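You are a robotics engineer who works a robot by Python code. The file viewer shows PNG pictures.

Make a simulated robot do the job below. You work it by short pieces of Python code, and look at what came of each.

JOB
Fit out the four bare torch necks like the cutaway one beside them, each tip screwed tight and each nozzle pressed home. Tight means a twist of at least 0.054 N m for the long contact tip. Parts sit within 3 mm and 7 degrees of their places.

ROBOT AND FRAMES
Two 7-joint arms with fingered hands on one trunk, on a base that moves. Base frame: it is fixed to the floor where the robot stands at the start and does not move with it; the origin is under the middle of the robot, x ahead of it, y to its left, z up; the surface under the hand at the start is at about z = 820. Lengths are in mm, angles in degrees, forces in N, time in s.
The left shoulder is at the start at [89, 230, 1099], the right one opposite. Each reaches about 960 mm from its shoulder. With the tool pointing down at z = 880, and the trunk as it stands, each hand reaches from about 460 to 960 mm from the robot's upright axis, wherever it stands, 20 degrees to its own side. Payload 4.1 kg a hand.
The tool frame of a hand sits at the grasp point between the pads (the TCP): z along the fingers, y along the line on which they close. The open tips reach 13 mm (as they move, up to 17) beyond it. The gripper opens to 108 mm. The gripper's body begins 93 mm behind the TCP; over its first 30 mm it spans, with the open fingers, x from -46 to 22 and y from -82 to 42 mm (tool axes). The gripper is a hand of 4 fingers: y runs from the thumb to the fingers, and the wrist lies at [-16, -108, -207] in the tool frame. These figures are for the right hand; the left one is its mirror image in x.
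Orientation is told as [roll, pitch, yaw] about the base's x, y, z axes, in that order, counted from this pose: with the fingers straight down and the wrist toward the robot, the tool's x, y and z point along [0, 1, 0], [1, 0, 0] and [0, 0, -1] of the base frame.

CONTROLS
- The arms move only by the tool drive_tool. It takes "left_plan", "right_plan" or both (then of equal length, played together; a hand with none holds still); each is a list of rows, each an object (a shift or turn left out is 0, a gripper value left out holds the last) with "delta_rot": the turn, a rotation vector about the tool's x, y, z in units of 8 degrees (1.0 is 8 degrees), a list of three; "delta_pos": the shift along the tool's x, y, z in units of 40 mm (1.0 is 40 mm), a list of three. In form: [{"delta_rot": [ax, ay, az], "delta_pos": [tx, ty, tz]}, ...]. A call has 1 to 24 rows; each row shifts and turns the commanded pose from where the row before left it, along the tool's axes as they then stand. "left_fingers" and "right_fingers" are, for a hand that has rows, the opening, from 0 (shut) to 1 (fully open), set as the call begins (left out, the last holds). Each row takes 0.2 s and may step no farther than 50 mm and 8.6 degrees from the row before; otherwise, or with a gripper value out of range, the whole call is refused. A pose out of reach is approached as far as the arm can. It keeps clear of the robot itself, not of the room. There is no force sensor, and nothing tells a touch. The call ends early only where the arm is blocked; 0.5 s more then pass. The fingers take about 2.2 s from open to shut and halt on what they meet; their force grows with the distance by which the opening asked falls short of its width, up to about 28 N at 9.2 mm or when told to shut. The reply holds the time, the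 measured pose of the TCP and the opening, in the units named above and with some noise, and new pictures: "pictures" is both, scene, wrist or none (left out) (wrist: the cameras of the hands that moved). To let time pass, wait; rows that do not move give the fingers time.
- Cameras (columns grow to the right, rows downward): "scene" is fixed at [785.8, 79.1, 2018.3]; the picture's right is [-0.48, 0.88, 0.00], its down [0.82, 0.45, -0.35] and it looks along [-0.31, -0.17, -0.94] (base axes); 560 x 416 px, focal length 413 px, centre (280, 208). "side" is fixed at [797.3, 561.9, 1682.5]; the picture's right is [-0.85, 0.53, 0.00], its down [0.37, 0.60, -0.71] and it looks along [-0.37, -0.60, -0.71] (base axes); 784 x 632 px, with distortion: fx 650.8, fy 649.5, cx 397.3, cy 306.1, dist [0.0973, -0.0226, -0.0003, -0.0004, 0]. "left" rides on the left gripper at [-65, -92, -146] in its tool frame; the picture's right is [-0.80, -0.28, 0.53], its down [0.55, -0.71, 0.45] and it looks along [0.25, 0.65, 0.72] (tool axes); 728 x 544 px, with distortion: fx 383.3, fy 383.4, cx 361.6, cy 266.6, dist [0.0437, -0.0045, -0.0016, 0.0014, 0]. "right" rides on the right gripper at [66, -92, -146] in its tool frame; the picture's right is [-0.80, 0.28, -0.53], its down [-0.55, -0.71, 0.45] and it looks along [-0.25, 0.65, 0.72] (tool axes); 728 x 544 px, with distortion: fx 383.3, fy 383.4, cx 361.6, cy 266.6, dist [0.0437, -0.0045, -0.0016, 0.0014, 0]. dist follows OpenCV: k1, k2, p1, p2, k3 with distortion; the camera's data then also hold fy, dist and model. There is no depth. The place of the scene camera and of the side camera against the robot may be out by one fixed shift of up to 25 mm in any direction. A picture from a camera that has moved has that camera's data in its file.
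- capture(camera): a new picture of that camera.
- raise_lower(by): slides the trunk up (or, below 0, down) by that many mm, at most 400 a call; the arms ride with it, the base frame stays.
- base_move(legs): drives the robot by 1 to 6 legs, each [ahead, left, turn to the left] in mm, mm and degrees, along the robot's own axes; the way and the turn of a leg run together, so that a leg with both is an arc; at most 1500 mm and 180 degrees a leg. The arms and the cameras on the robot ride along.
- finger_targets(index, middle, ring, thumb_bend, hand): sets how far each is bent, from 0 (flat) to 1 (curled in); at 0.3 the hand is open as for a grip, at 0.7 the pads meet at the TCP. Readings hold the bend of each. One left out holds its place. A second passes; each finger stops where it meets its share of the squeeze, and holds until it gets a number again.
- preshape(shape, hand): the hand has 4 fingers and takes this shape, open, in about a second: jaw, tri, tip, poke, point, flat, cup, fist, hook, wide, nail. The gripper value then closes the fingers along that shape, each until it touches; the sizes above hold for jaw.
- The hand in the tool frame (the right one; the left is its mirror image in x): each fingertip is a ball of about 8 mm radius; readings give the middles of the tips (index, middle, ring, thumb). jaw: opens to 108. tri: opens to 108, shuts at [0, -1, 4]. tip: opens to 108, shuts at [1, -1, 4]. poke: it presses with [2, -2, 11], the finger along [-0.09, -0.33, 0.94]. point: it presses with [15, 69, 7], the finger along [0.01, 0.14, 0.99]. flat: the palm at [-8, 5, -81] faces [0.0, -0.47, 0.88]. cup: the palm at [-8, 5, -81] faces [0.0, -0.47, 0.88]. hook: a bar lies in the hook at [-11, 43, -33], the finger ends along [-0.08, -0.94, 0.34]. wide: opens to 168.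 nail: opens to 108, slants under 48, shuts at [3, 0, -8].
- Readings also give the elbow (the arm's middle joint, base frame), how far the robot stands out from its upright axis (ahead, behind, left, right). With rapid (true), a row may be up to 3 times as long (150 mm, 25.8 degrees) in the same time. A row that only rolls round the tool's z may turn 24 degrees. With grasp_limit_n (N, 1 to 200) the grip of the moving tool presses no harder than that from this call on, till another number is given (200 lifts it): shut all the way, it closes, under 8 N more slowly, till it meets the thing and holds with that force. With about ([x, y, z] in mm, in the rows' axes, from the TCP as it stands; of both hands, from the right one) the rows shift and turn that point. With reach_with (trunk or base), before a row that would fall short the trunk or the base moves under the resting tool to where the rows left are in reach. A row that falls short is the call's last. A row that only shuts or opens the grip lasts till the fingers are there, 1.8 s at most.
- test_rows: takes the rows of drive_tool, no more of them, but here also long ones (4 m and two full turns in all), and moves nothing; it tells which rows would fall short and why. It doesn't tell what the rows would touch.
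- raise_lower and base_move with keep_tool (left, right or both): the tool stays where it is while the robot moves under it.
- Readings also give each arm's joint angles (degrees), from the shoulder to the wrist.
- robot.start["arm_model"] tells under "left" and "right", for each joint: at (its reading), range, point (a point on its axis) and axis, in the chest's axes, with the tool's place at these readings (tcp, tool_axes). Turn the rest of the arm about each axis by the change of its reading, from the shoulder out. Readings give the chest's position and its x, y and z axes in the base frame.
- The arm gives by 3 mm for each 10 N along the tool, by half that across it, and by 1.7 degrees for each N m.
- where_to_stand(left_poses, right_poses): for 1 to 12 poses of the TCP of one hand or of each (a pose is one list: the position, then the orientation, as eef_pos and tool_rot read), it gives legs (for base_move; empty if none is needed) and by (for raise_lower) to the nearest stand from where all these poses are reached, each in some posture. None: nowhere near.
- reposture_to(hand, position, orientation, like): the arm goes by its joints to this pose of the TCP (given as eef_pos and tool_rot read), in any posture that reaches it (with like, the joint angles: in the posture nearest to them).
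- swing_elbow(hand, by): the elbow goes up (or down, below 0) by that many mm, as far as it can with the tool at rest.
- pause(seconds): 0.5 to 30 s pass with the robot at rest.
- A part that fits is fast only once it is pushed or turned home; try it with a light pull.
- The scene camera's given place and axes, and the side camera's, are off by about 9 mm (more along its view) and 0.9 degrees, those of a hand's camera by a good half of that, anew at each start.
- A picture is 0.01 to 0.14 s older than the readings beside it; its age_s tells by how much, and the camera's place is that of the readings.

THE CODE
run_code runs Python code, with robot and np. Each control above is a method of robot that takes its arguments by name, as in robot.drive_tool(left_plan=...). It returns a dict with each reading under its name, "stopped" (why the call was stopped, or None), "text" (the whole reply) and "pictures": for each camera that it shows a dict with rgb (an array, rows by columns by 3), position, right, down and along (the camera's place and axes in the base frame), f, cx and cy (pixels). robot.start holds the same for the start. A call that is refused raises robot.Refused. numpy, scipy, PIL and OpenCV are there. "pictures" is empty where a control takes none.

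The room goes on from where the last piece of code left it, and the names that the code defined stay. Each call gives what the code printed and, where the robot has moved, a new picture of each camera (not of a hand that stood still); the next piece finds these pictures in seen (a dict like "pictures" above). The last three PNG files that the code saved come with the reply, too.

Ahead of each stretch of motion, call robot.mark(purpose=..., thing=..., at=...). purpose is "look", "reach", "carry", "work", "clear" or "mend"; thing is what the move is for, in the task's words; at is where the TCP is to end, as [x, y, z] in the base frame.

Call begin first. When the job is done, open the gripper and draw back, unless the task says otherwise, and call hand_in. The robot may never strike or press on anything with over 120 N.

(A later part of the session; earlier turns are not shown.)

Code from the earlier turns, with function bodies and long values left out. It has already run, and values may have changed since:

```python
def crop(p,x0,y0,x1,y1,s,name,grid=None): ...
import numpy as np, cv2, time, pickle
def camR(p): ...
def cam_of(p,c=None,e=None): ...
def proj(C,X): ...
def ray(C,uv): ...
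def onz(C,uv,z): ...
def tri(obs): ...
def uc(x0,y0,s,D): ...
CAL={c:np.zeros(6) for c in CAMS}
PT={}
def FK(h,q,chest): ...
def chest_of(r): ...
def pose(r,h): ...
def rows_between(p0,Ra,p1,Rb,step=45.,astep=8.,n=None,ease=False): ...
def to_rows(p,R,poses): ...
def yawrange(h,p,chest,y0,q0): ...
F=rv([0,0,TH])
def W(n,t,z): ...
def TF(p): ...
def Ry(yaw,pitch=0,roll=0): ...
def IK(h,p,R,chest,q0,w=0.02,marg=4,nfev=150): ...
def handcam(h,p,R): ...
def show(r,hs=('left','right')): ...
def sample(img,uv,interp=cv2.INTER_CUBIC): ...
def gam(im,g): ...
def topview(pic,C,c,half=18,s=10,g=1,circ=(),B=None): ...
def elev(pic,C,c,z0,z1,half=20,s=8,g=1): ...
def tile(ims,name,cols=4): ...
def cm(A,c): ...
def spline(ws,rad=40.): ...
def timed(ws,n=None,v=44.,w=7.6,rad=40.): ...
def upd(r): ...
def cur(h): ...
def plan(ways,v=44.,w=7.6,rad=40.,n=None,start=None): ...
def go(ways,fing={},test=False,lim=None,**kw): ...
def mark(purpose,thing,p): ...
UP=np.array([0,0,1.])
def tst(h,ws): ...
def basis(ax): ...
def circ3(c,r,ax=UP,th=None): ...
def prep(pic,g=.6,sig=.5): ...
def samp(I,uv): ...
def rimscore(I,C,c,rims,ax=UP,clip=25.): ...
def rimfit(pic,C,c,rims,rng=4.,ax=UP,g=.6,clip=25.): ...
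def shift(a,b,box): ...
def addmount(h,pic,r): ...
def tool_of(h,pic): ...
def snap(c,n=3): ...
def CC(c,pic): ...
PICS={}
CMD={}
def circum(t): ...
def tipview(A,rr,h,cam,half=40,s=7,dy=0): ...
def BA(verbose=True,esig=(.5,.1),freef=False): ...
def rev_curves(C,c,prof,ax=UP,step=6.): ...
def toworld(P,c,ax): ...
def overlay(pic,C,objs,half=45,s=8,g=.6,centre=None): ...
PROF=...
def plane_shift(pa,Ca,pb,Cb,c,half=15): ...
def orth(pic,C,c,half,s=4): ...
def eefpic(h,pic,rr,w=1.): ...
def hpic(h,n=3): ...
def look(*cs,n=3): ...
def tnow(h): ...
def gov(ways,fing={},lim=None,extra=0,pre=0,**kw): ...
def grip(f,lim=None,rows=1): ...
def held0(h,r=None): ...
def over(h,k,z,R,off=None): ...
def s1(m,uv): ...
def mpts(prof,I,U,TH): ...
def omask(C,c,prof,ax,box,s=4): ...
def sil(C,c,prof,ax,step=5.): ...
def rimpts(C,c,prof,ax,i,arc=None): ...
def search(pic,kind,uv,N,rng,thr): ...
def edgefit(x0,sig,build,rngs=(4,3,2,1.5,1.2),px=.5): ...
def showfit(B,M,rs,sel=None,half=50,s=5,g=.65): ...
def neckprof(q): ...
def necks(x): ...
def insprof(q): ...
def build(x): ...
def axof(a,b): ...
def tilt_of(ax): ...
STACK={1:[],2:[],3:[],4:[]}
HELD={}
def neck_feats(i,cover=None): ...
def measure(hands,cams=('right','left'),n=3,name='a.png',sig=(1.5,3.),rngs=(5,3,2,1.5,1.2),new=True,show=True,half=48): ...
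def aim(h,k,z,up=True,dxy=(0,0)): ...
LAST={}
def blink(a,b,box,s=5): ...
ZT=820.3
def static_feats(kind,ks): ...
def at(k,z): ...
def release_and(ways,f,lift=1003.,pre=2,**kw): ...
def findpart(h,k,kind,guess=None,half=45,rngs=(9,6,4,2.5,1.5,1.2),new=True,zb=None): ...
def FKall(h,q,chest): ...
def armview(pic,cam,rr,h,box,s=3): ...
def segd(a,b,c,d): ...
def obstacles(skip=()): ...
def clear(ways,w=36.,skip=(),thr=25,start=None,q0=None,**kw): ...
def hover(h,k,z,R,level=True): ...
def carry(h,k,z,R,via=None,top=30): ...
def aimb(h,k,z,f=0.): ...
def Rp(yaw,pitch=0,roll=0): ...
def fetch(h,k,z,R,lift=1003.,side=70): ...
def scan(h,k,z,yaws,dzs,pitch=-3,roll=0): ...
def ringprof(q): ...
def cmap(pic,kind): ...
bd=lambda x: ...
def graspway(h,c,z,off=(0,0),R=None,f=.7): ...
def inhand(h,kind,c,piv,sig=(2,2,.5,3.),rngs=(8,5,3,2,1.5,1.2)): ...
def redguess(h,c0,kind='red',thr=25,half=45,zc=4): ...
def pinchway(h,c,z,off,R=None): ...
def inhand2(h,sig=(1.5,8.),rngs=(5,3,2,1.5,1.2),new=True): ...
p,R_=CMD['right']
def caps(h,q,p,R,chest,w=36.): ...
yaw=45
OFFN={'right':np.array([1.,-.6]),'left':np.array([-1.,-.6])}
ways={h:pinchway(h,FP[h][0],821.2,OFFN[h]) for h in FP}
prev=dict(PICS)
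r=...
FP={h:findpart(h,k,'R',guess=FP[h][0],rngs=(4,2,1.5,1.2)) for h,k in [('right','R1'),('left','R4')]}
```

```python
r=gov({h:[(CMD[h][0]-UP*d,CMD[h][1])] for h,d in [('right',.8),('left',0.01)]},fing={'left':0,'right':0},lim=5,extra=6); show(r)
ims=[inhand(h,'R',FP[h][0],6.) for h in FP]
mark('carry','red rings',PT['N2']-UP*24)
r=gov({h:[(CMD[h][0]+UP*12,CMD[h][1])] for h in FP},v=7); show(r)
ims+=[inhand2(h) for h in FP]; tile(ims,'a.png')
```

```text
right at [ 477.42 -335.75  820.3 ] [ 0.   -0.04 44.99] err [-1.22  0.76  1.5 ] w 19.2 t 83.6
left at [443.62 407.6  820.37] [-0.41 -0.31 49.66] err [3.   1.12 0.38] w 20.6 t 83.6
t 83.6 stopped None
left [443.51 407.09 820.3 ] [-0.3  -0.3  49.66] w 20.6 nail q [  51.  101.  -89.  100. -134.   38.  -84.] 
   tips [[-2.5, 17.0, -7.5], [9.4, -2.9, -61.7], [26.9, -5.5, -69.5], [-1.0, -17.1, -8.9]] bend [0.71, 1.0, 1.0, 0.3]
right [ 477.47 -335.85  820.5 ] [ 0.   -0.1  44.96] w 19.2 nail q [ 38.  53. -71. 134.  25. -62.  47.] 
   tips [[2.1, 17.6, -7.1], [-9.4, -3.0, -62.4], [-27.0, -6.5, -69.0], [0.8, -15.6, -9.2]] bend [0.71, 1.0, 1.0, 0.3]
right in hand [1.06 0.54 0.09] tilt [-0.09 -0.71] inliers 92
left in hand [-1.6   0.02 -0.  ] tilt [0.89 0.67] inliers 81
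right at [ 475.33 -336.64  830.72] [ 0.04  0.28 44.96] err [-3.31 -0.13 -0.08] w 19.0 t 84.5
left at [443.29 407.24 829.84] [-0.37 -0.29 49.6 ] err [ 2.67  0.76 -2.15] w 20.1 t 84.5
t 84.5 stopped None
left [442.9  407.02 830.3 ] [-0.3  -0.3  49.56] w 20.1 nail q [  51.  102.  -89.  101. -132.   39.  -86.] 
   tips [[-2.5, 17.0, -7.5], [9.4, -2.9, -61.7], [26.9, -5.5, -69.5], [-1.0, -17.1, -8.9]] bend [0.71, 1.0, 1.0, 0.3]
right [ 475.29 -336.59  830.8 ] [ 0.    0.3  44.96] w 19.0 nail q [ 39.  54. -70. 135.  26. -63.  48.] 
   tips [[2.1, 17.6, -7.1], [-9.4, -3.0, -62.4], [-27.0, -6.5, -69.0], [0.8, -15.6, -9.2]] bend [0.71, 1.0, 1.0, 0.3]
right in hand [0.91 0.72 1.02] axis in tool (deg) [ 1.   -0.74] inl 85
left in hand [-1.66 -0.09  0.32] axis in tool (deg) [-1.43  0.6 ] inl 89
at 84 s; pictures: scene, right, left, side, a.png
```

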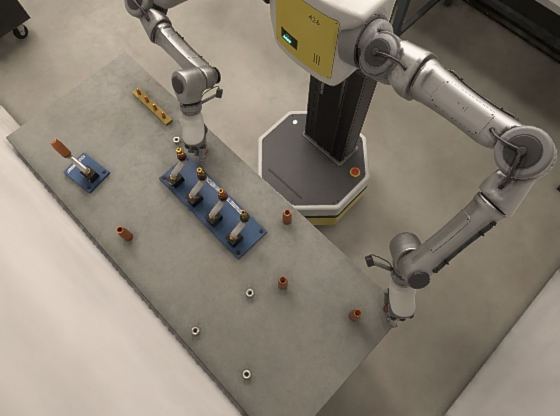

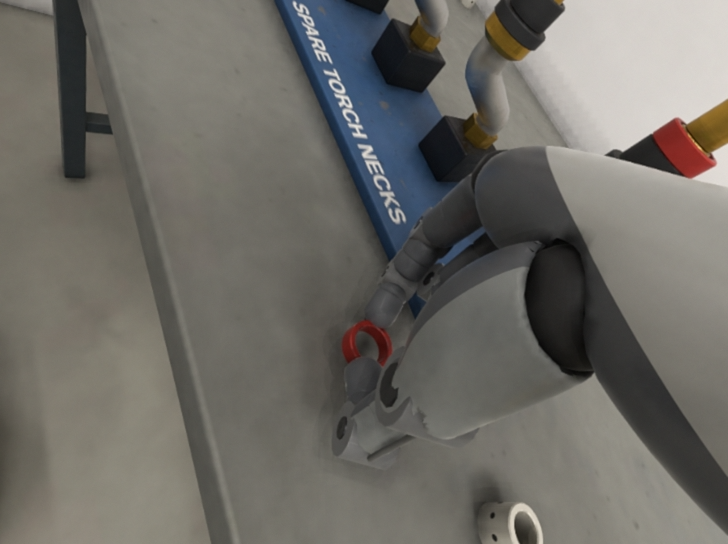

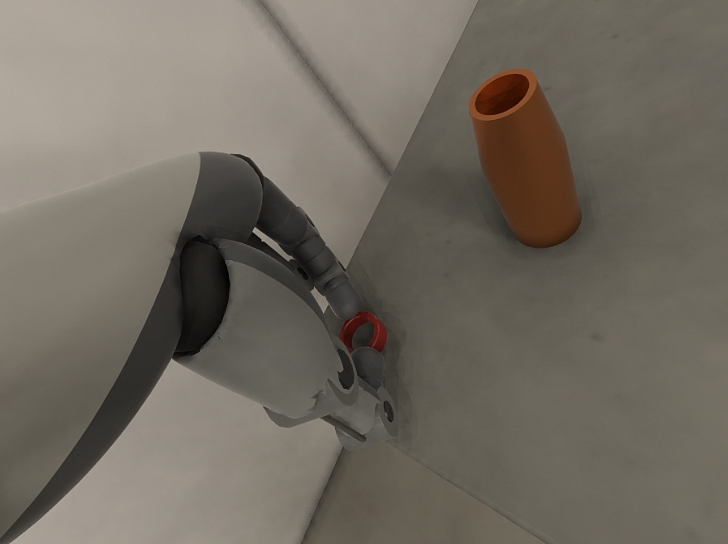

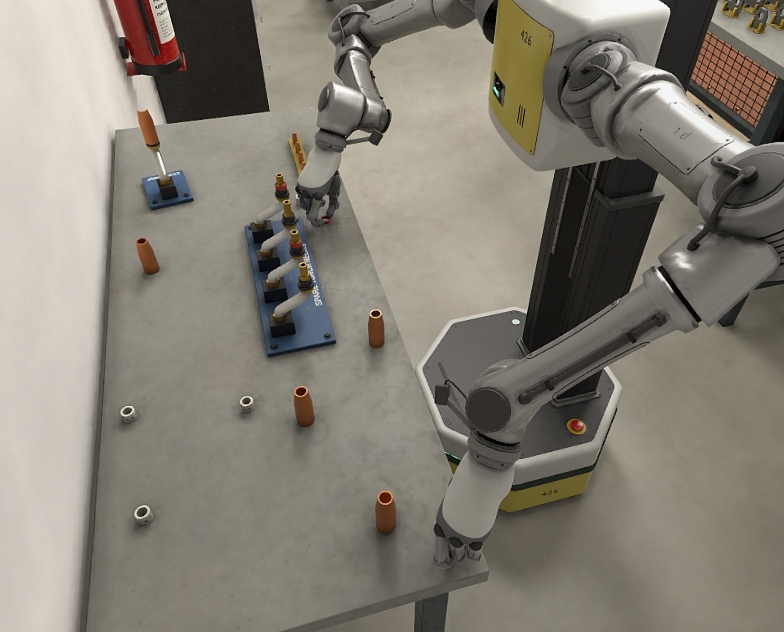

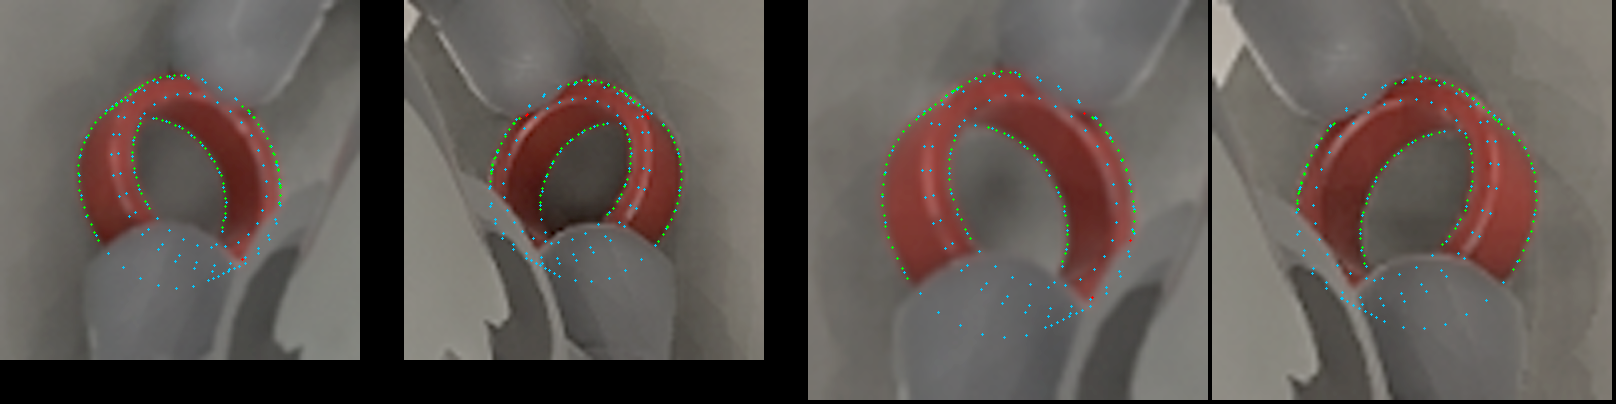

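```python
BIAS={'right':W(-2.1,0.2,.5),'left':W(0.,-0.8,-2.)}
gR=hover('right',2,12,Ry(20)); gL=hover('left',4,12,Ry(-20))
ways={'right':[(W(479,-360,865),Ry(45)),(W(495,-403,905),Ry(45)),(W(525,-395,1010),Ry(35)),(gR[0]+W(-3,-50,24),gR[1]),(gR[0]+UP*18,gR[1]),gR],
      'left':[(CMD['left'][0]+UP*110,CMD['left'][1]),(W(500,170,1005),Ry(10)),(gL[0]+W(-10,60,24),gL[1]),(gL[0]+UP*18,gL[1]),gL]}
qe=clear(ways,w=18,v=38,rad=25,thr=18,skip=('N2','N4'))
t=robot.test_rows(**plan(ways,start=CMD,v=38,rad=25))['text'].split('\n')[0]; print(t)
if t.startswith('every'):
    r=gov(ways,v=38,rad=25,extra=2)
    o=measure(['right','left'],sig=(1.,4),half=40)
```

```text
18 rows; end q {'right': [68.0, 38.0, -68.0, 127.0, 43.0, -88.0, 80.0], 'left': [74.0, 75.0, -72.0, 118.0, -113.0, 54.0, -131.0]} near: {}
every row is in reach
right at [ 555.65 -225.71  984.56] [ 0.99  0.94 19.86] err [-2.27  0.92  1.18] w 18.9 t 88.6
left at [556.49 -42.45 983.93] [ -1.39  -0.94 -19.96] err [-0.64  0.47 -1.21] w 0.0 t 88.6
right cam fix [-0.22 -1.16 -0.77] [ 0.18 -0.07  0.07] sd [0.2  0.17 0.13] true-cmd [-2.26  0.38  0.46]
left cam fix [-0.29 -0.37 -0.92] [-0.12 -0.09 -0.06] sd [0.23 0.14 0.18] true-cmd [-0.74 -0.26 -1.96]
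static pts 607 med 0.16
right R vs N2 [-0.43  0.1  11.9 ] tilt [0.48 0.07] moved in hand [ 0.02 -0.28  0.06] [ 0.37 -0.04] sd [0.05 0.06 0.06 0.31 0.36] pts [(0, 63), (0, 12), (0, 19), (1, 95), (1, 18), (1, 12)]
left R vs N4 [-0.74  0.53 12.04] tilt [-0.2  -0.42] moved in hand [0. 0. 0.] [0. 0.] sd [1. 1. 1. 4. 4.] pts []
at 90 s; pictures: scene, right, left, side, a.png
```

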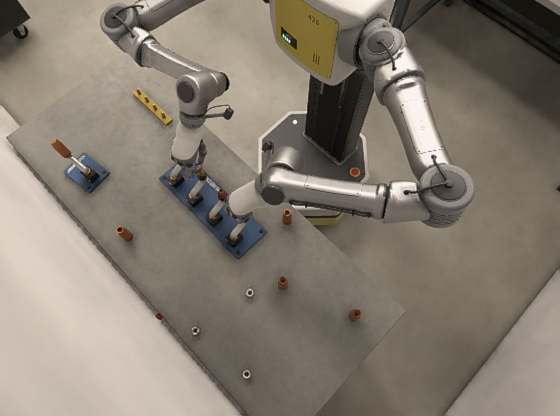

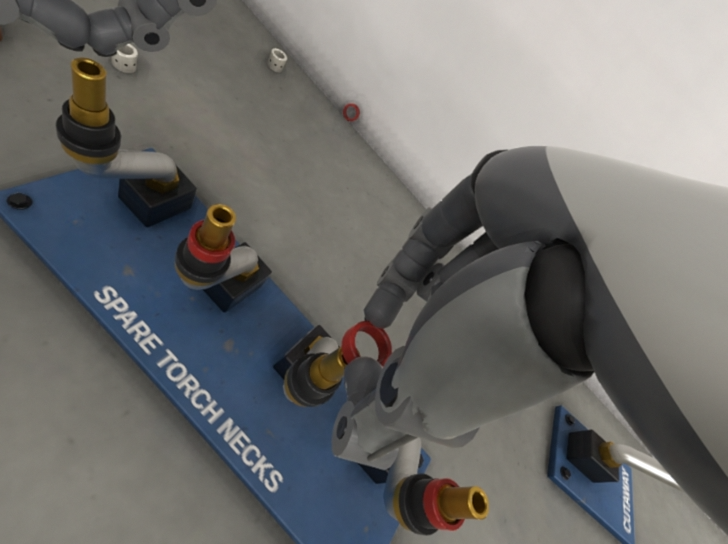

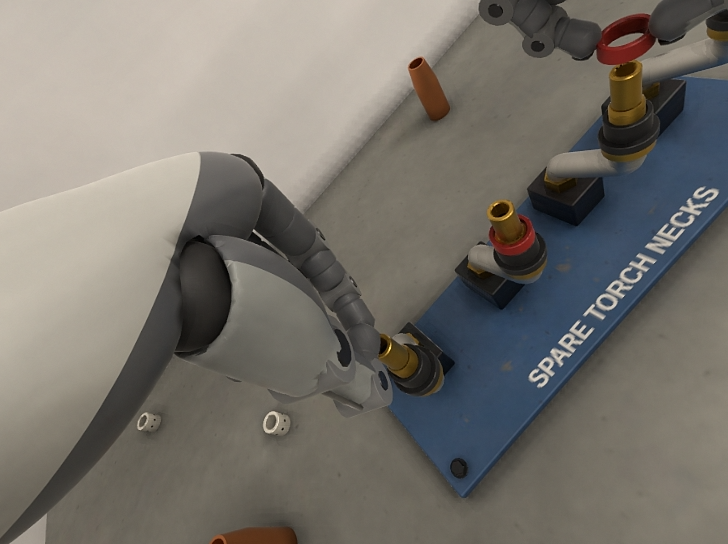

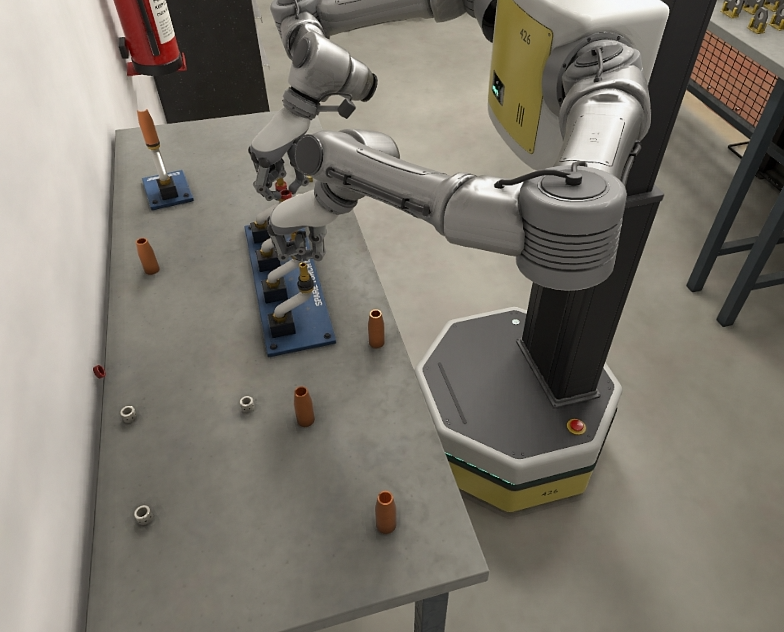

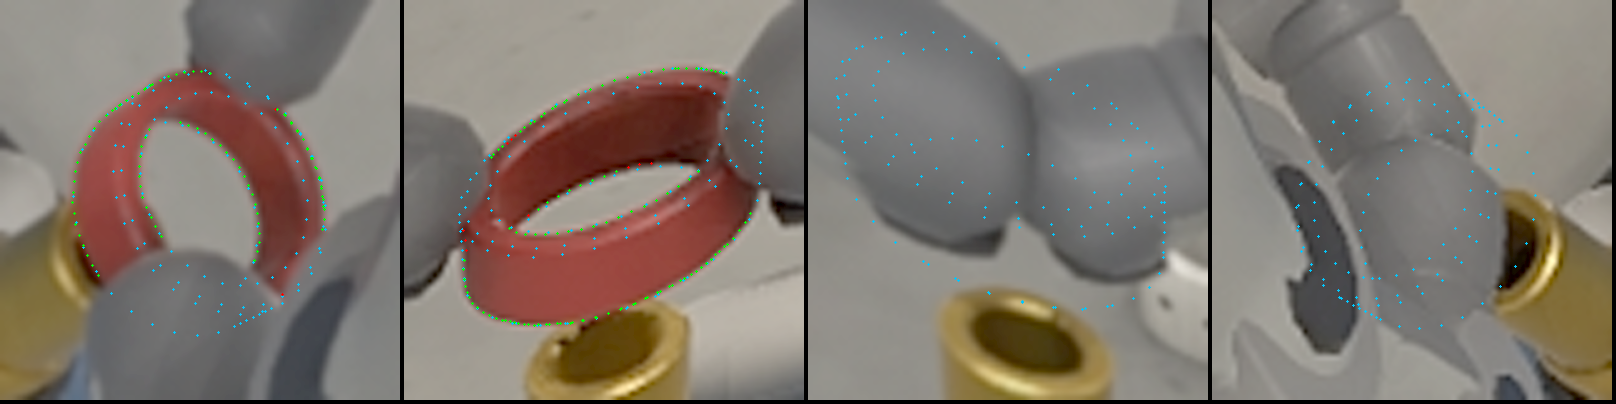

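```python
a={c:robot.capture(camera=c)['pictures'][c] for c in ['right','side']}
time.sleep(2)
look('right','side','scene',n=10)
print(shift(a['right']['rgb'],PICS['right']['rgb'],(338,100,366,126)),shift(a['side']['rgb'],PICS['side']['rgb'],(86,360,112,386)))
Cr=cam_of(PICS['right'],CAL['right'],LAST['xe'][:6]); Cs=CC('side',PICS['side']); Cc=CC('scene',PICS['scene'])
tile([crop(PICS['right'],326,88,376,138,11,None,10),crop(PICS['side'],74,347,124,397,11,None,10),crop(PICS['scene'],134,291,184,341,11,None,10)],'a.png')
X=tri([(Cr,(351.5,112.5)),(Cs,(98.3,372)),(Cc,(158.5,316))]); print(TF(X),[proj(C,X) for C in (Cr,Cs,Cc)])
```

```text
[-0.02 -0.01] [0.01 0.01]
[910.34 -33.09 829.74] [array([351.92, 112.79]), array([ 98.53, 371.66]), array([158.71, 316.32])]
at 100 s; pictures: a.png
```

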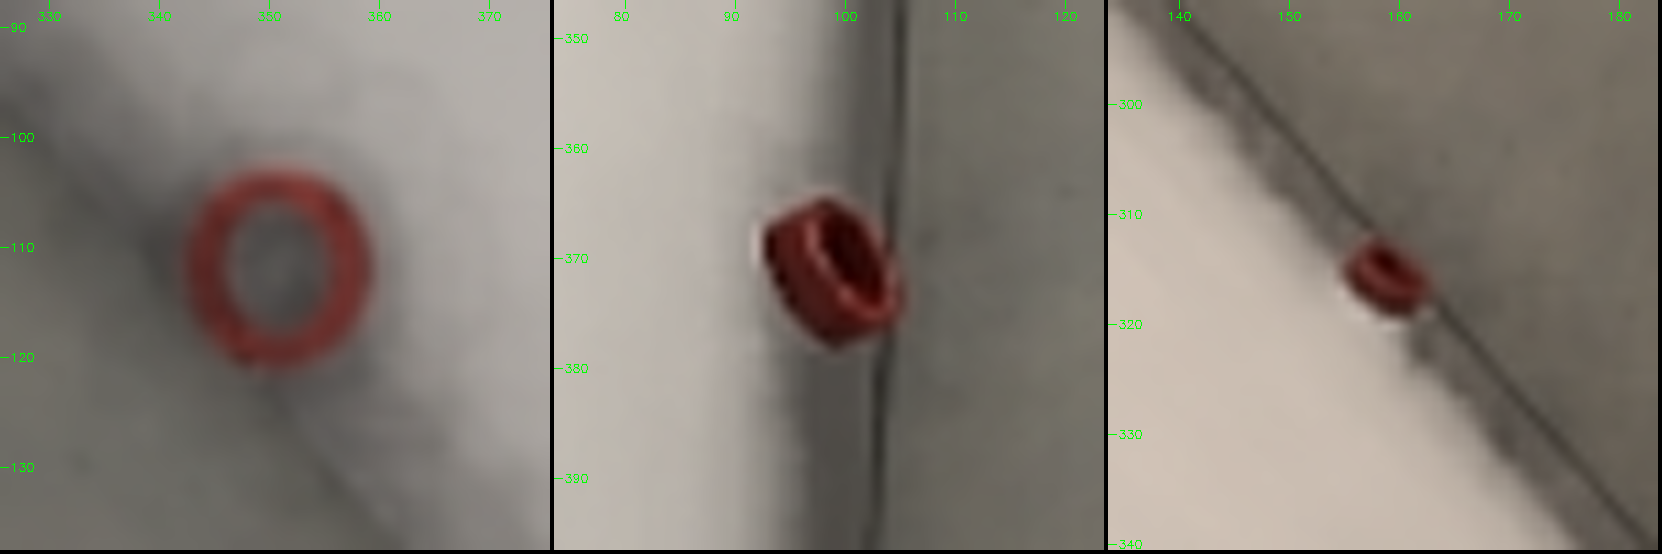

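```python
upd(robot.pause(seconds=0.5)) if False else None
def place_only(h): 
    return measure([h],sig=(.6,2),rngs=(3,2,1.5,1.2),half=40,n=1)
o=place_only('right')
r=gov({'right':[aimb('right',2,4,.3),aimb('right',2,-8,.3)]},v=6,w=4,rad=3,extra=1)
o=place_only('right')
c,ax=HELD['right']['now']
if np.linalg.norm((c-PT['N2'])[:2])<1.6:
    r=gov({'right':[aimb('right',2,-11,0),aimb('right',2,-27.6,0)]},v=4,w=3,rad=1,extra=1)
    o=place_only('right')
```

```text
right cam fix [-0.19 -1.16 -0.77] [ 0.19 -0.07  0.08] sd [0.2  0.17 0.13] true-cmd [-2.24  0.4   0.49]
left cam fix [-0.3  -0.33 -0.93] [-0.13 -0.09 -0.07] sd [0.23 0.14 0.18] true-cmd [-0.75 -0.26 -1.97]
static pts 604 med 0.17
right R vs N2 [-0.43  0.12 11.92] tilt [0.43 0.07] moved in hand [-0.   -0.01  0.02] [-0.06  0.  ] sd [0.05 0.06 0.06 0.31 0.35] pts [(0, 63), (0, 12), (0, 19), (1, 93), (1, 17), (1, 12)]
right at [ 555.54 -227.73  964.25] [ 0.62  0.76 19.83] err [-2.77 -1.05  0.78] w 18.9 t 106.2
right cam fix [-0.04 -0.05 -0.89] [ 0.05 -0.06  0.1 ] sd [0.15 0.13 0.12] true-cmd [-2.62 -0.79 -0.04]
left cam fix [-0.33 -0.47 -0.99] [-0.12 -0.05 -0.06] sd [0.26 0.19 0.18] true-cmd [-0.66 -0.3  -2.1 ]
static pts 635 med 0.18
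right R vs N2 [-0.39 -1.16 -8.62] tilt [-0.24  0.19] moved in hand [-0.03  0.01  0.1 ] [-0.24  0.4 ] sd [0.05 0.06 0.07 0.32 0.37] pts [(0, 60), (0, 11), (1, 103), (1, 21)]
right at [ 557.01 -224.93  947.36] [ 0.8   0.3  19.77] err [-1.69  0.59  2.86] w 18.6 t 110.2
right cam fix [-0.12 -0.37 -0.35] [0.04 0.01 0.13] sd [0.14 0.13 0.12] true-cmd [-1.78  0.59  2.47]
left cam fix [-0.57 -0.65 -0.83] [-0.07 -0.09 -0.04] sd [0.27 0.21 0.19] true-cmd [-0.91 -0.46 -1.91]
static pts 557 med 0.14
right R vs N2 [  0.19  -0.14 -25.07] tilt [-6.36  9.55] moved in hand [-1.21 -1.13 -0.02] [-6.49  9.72] sd [0.07 0.08 0.12 0.63 0.61] pts [(0, 38), (0, 6), (1, 61), (1, 17)]
at 111 s; pictures: scene, right, side, a.png
```

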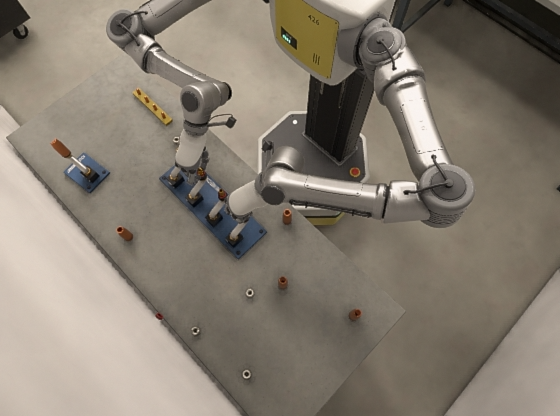

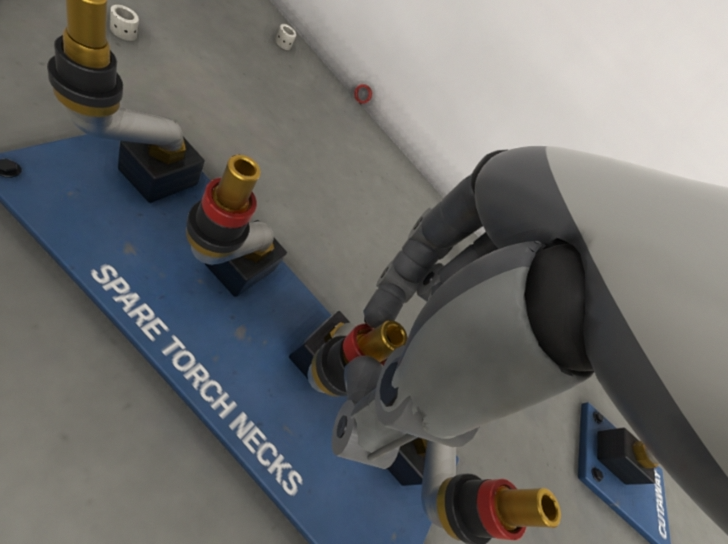

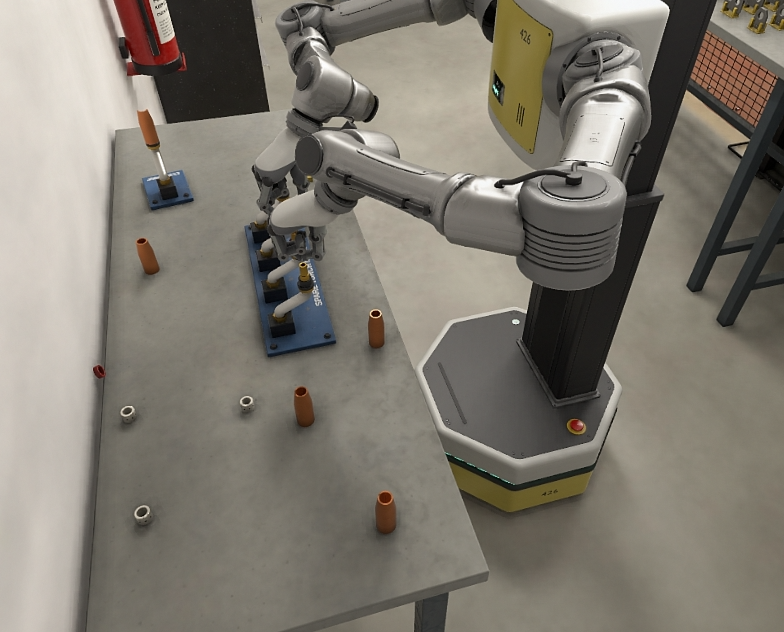

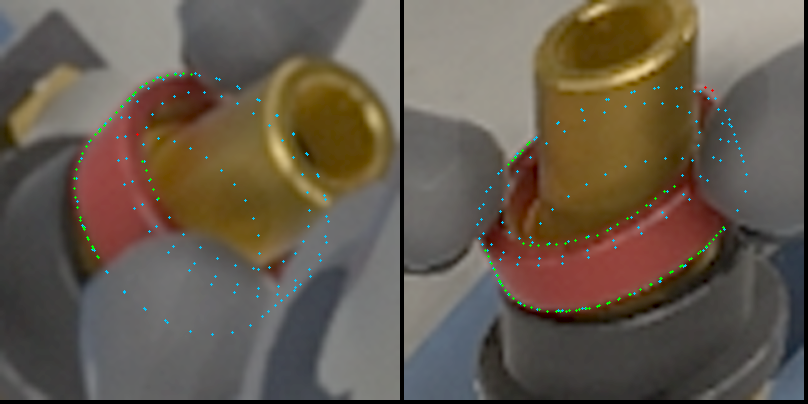

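```python
sidem=PICS['side']
mark('clear','red ring',CMD['right'][0])
grip({'right':.3})
o=measure(['right'],sig=(1.5,8),rngs=(6,4,2,1.5,1.2),half=40,n=1)
look('side',n=2); print('lost ring shift px',shift(sidem['rgb'],PICS['side']['rgb'],(86,360,112,386)))
```

```text
right w 32.8 tips [[0.5, 24.6, -7.8], [-9.4, -4.0, -50.6], [-27.3, -8.2, -61.5], [-0.4, -24.5, -9.0]] circum (array([26.57, -0.44]), np.float64(36.14132854132216)) err [-1.44  2.38  1.4 ] t 112.4 None
right cam fix [-0.07 -1.57 -0.25] [ 0.03  0.06 -0.01] sd [0.14 0.11 0.11] true-cmd [-1.67  0.86  1.06]
left cam fix [-0.48 -0.47 -0.96] [-0.12 -0.09 -0.05] sd [0.24 0.14 0.18] true-cmd [-0.76 -0.27 -1.94]
static pts 568 med 0.14
right R vs N2 [ -0.08  -0.23 -24.62] tilt [-8.1  10.88] moved in hand [-0.18 -0.49 -1.86] [-1.78  1.31] sd [0.05 0.06 0.09 0.47 0.36] pts [(0, 92), (0, 11), (1, 101), (1, 20)]
lost ring shift px [-0.02 -0.02]
at 115 s; pictures: scene, right, side, a.png
```

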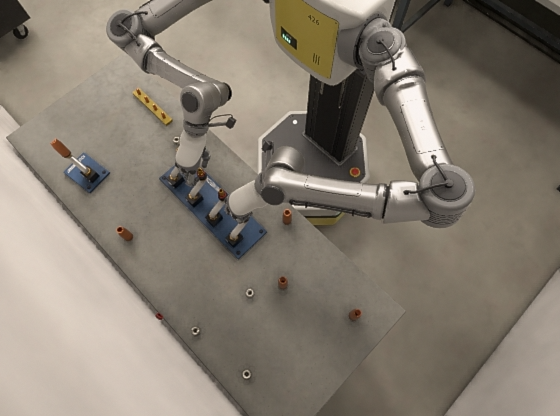

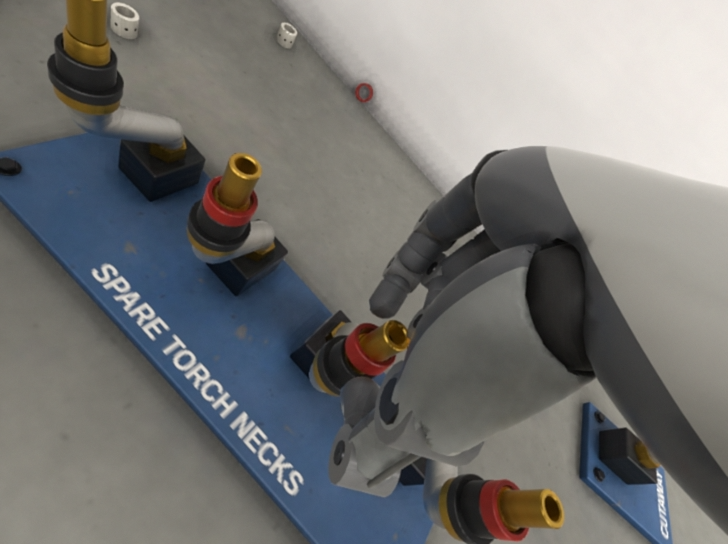

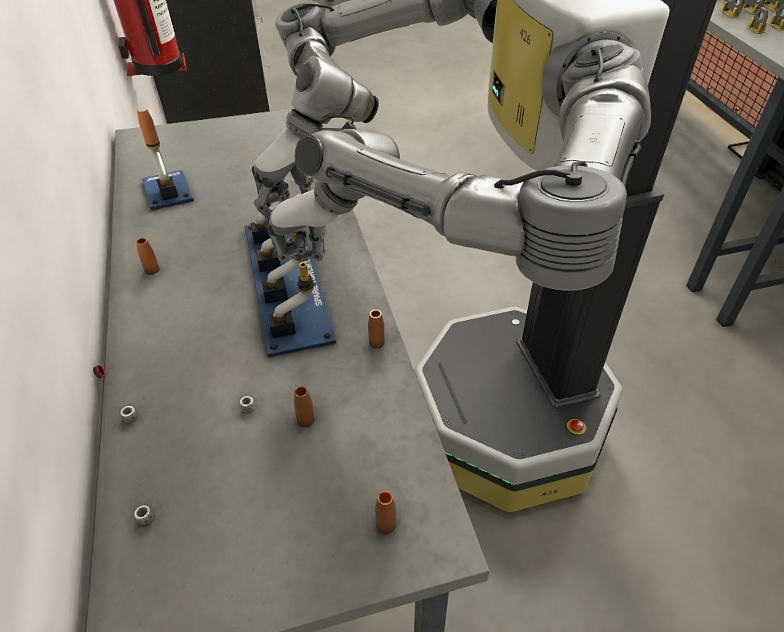

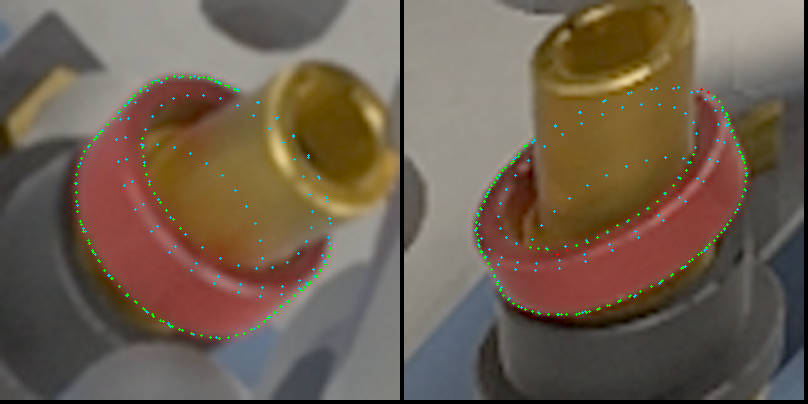

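```python
STACK[2].append(('R',HELD['right']['now'][0]-PT['N2'],HELD['right']['now'][1]))
Cr=LAST['Cs']['right']; Pr=LAST['P']['right']
def dirv(az,el): return F@np.array([np.cos(np.radians(el))*np.cos(np.radians(az)),np.cos(np.radians(el))*np.sin(np.radians(az)),np.sin(np.radians(el))])
def basis(ax):
    ax=np.asarray(ax,float)/np.linalg.norm(ax); ref=F[:,0] if abs(ax[2])>.6 else UP; a=ref-ax*(ref@ax); a/=np.linalg.norm(a); return a,np.cross(ax,a),ax
def ringfit(views,X,az,el,sig=(2,2,2,15,15),offs=True,rngs=(3,2,1.5,1.2)):
    def bd(y):
        ax=dirv(az+y[3],el+y[4]); out=[]
        for j,(pic,C) in enumerate(views):
            C2=dict(C); C2['cx']=C['cx']+y[5+2*j]; C2['cy']=C['cy']+y[6+2*j]
            c=X+y[:3]; s=1 if (C['t']-c)@ax>0 else -1
            out.append((pic,C2,c-4*s*ax,PROF['R'],s*ax,[('sil','red',4),('rim','unred',4,5,(0,60)),('rim','unred',4,0,(120,180))]))
        return out
    y,sd,M,rs=edgefit(np.zeros(5+2*len(views)),list(sig)+[.4]*2*len(views),bd,rngs=rngs)
    print('centre',TF(X+y[:3]),'az',az+y[3],'el',el+y[4],'sd',sd[:5],'offs',y[5:],'inl',sum((np.abs(r)<.5).sum() for r in rs),'of',sum(len(r) for r in rs))
    return X+y[:3],az+y[3],el+y[4],(bd(y),M,rs)
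look('side','scene',n=6)
vs=[(Pr,Cr),(PICS['side'],Cs),(PICS['scene'],Cc)]
best=None
for az in (160,180,200):
    for el in (0,25):
        o=ringfit(vs,X,az,el); sc=sum((np.abs(r)<.5).sum() for r in o[3][2])
        if best is None or sc>best[0]: best=(sc,o)
LR=best[1]; tile(showfit(*LR[3],half=16,s=16,g=.7),'a.png')
# bench back edge: darkest line in the side and scene pictures
for nm,pic,C in [('side',PICS['side'],Cs),('scene',PICS['scene'],Cc)]:
    for t_ in (-150,-80,10,60,150):
        ns=np.arange(890,935,.25); L=np.mean([samp(pic['rgb'].astype(np.float32),proj(C,np.array([W(n,t_+d,ZT) for n in ns]))).mean(1) for d in (-8,-4,0,4,8)],0)
        print(nm,t_,ns[L.argmin()],end='; ')
    print()
```

```text
centre [908.59 -32.36 830.38] az 181.8537613342434 el 12.903003785266877 sd [0.49 0.41 0.5  0.81 0.71] offs [-0.62  0.03 -0.37 -0.53 -0.17 -0.02] inl 368 of 453
centre [908.6  -32.34 830.35] az 181.72383610208132 el 13.148030934259785 sd [0.49 0.41 0.5  0.8  0.72] offs [-0.61  0.04 -0.36 -0.54 -0.14  0.03] inl 365 of 451
centre [908.64 -32.28 830.33] az 182.19329865322499 el 12.915569900850167 sd [0.49 0.41 0.5  0.83 0.72] offs [-0.59  0.03 -0.36 -0.53 -0.12  0.  ] inl 354 of 441
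centre [908.6  -32.32 830.37] az 181.93880849778554 el 13.09151549560914 sd [0.49 0.41 0.5  0.81 0.71] offs [-0.62  0.04 -0.38 -0.54 -0.15 -0.01] inl 369 of 457
centre [909.44 -32.05 830.09] az 206.04938764397468 el 6.211571378863273 sd [0.73 0.42 0.55 2.25 1.56] offs [-0.64  0.17 -0.55 -0.4  -0.13 -0.44] inl 185 of 266
centre [908.66 -32.29 830.29] az 183.18005302743973 el 12.327879341357507 sd [0.49 0.41 0.5  0.88 0.72] offs [-0.57  0.03 -0.37 -0.48 -0.13 -0.07] inl 362 of 443
side -150 905.75; side -80 905.25; side 10 905.75; side 60 905.5; side 150 906.0; 
scene -150 905.75; scene -80 905.5; scene 10 905.5; scene 60 906.0; scene 150 905.5;
at 119 s; pictures: a.png
```

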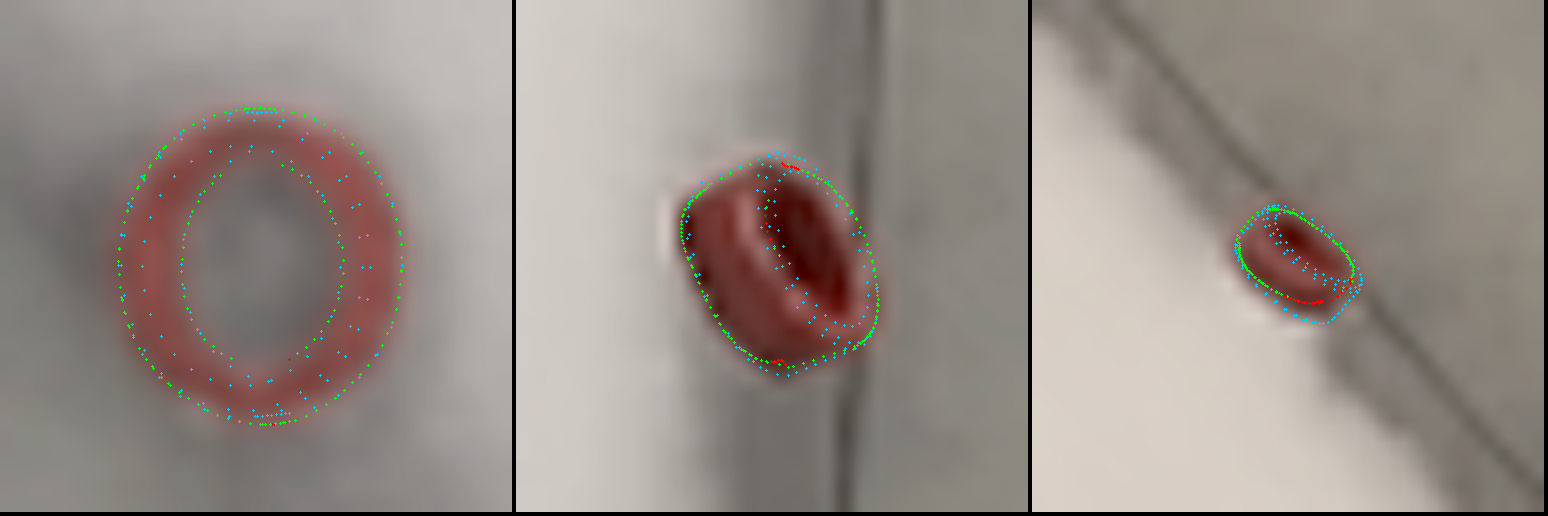

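```python
RC,RAZ,REL=LR[0],LR[1],LR[2]
RP=Rp(15,-8)
ways={'left':[(CMD['left'][0]+W(25,0,22),CMD['left'][1]),(W(760,-45,940),RP)]}
clear(ways,w=0,skip=('N4',))
mark('mend','red ring that fell',W(760,-45,940))
r=gov(ways,v=42,rad=20)
r=upd(robot.preshape(shape='point',hand='left')); show(r,('left',))
```

```text
8 rows; end q {'left': [77.0, 50.0, -74.0, 85.0, -134.0, 68.0, -105.0]} near: {}
left at [759.03 -44.83 940.75] [ 0.   -8.3  14.85] err [-0.97  0.17  0.75] w 0.0 t 121.4
t 123.2 stopped None
left [759.49 -44.99 940.6 ] [ 0.   -8.3  14.76] w 0.0 point q [  76.   51.  -73.   86. -135.   68. -105.] 
   tips [[-15.7, 71.3, -2.5], [11.8, -8.4, -54.4], [26.9, -10.6, -64.5], [-11.7, 37.4, -29.4]] bend [0.25, 0.96, 0.98, 0.94]
at 123 s; pictures: scene, left, side
```

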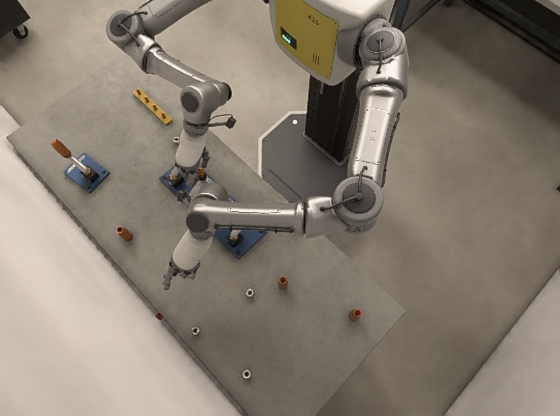

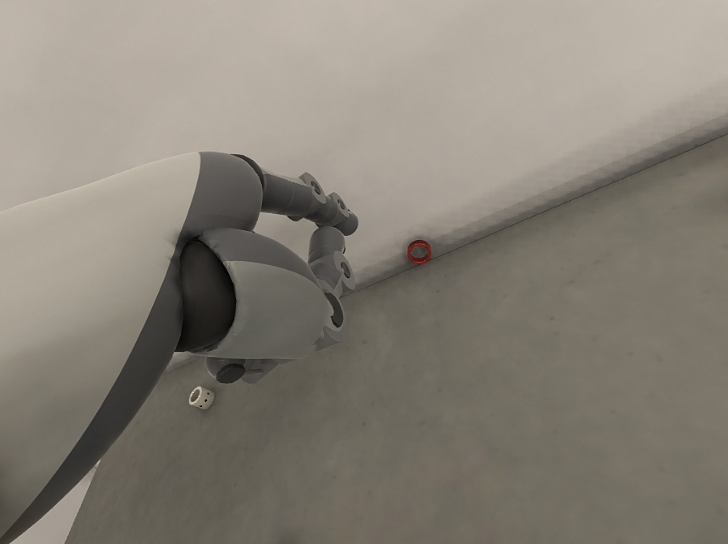

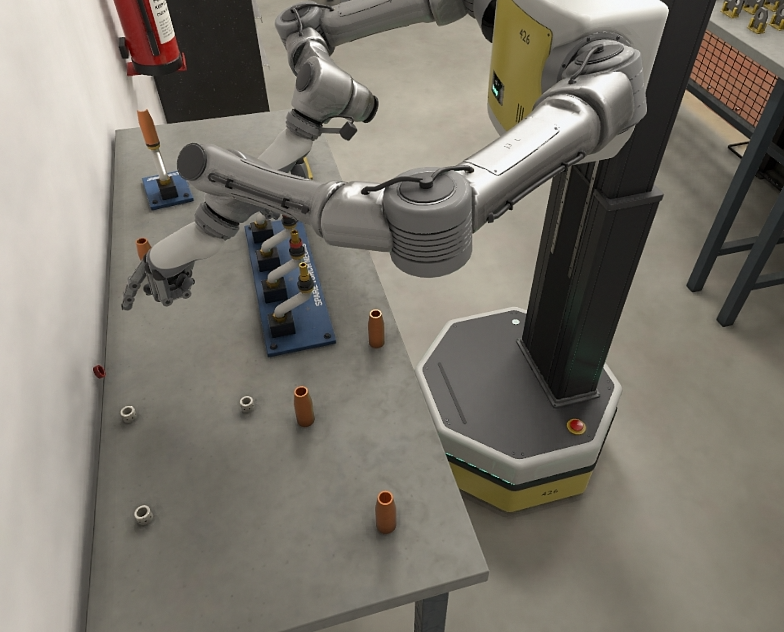

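```python
import inspect
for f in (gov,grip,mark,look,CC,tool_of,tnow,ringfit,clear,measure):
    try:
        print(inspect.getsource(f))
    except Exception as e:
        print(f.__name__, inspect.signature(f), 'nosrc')
print(CMD)
show()
```

```text
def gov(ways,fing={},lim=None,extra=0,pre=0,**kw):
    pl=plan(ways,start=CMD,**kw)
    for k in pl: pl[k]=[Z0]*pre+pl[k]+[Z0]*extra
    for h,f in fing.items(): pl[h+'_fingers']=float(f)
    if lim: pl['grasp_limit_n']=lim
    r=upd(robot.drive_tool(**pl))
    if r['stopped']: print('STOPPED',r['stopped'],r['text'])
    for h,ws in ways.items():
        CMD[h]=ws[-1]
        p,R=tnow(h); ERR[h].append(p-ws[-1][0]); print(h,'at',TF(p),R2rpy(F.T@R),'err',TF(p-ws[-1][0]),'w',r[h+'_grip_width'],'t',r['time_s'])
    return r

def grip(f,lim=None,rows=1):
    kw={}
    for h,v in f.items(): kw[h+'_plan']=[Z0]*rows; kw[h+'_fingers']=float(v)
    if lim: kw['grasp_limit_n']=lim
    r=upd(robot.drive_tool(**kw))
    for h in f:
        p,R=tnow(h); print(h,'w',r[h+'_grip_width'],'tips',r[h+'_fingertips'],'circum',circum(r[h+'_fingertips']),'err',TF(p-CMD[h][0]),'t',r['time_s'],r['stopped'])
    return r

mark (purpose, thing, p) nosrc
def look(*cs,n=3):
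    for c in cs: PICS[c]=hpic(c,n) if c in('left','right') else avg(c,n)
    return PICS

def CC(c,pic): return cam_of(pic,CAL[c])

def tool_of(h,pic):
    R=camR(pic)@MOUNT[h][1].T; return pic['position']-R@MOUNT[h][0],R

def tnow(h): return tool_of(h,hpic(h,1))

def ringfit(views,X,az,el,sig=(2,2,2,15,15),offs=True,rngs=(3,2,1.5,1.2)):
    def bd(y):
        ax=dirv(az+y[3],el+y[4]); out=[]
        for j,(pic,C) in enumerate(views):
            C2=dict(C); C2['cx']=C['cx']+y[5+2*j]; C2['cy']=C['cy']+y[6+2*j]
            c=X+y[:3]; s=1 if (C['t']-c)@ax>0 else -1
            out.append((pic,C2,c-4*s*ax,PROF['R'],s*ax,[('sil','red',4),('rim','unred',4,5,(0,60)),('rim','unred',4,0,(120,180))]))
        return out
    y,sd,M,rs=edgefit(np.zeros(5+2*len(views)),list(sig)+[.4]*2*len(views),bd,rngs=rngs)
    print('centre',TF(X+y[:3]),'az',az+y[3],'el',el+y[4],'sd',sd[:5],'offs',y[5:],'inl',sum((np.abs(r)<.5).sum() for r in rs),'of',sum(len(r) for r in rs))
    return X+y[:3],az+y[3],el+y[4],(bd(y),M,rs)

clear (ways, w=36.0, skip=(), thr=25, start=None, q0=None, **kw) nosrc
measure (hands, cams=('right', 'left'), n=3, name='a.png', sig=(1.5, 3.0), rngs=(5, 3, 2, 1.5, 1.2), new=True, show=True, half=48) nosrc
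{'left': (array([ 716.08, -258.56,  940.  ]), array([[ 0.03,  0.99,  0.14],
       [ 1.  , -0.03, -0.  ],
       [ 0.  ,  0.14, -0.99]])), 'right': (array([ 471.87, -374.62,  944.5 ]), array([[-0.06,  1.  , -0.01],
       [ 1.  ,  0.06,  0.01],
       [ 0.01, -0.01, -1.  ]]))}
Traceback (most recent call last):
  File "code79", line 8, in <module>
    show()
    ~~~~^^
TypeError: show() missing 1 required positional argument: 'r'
at 123 s; pictures: none, as the robot has not moved
```

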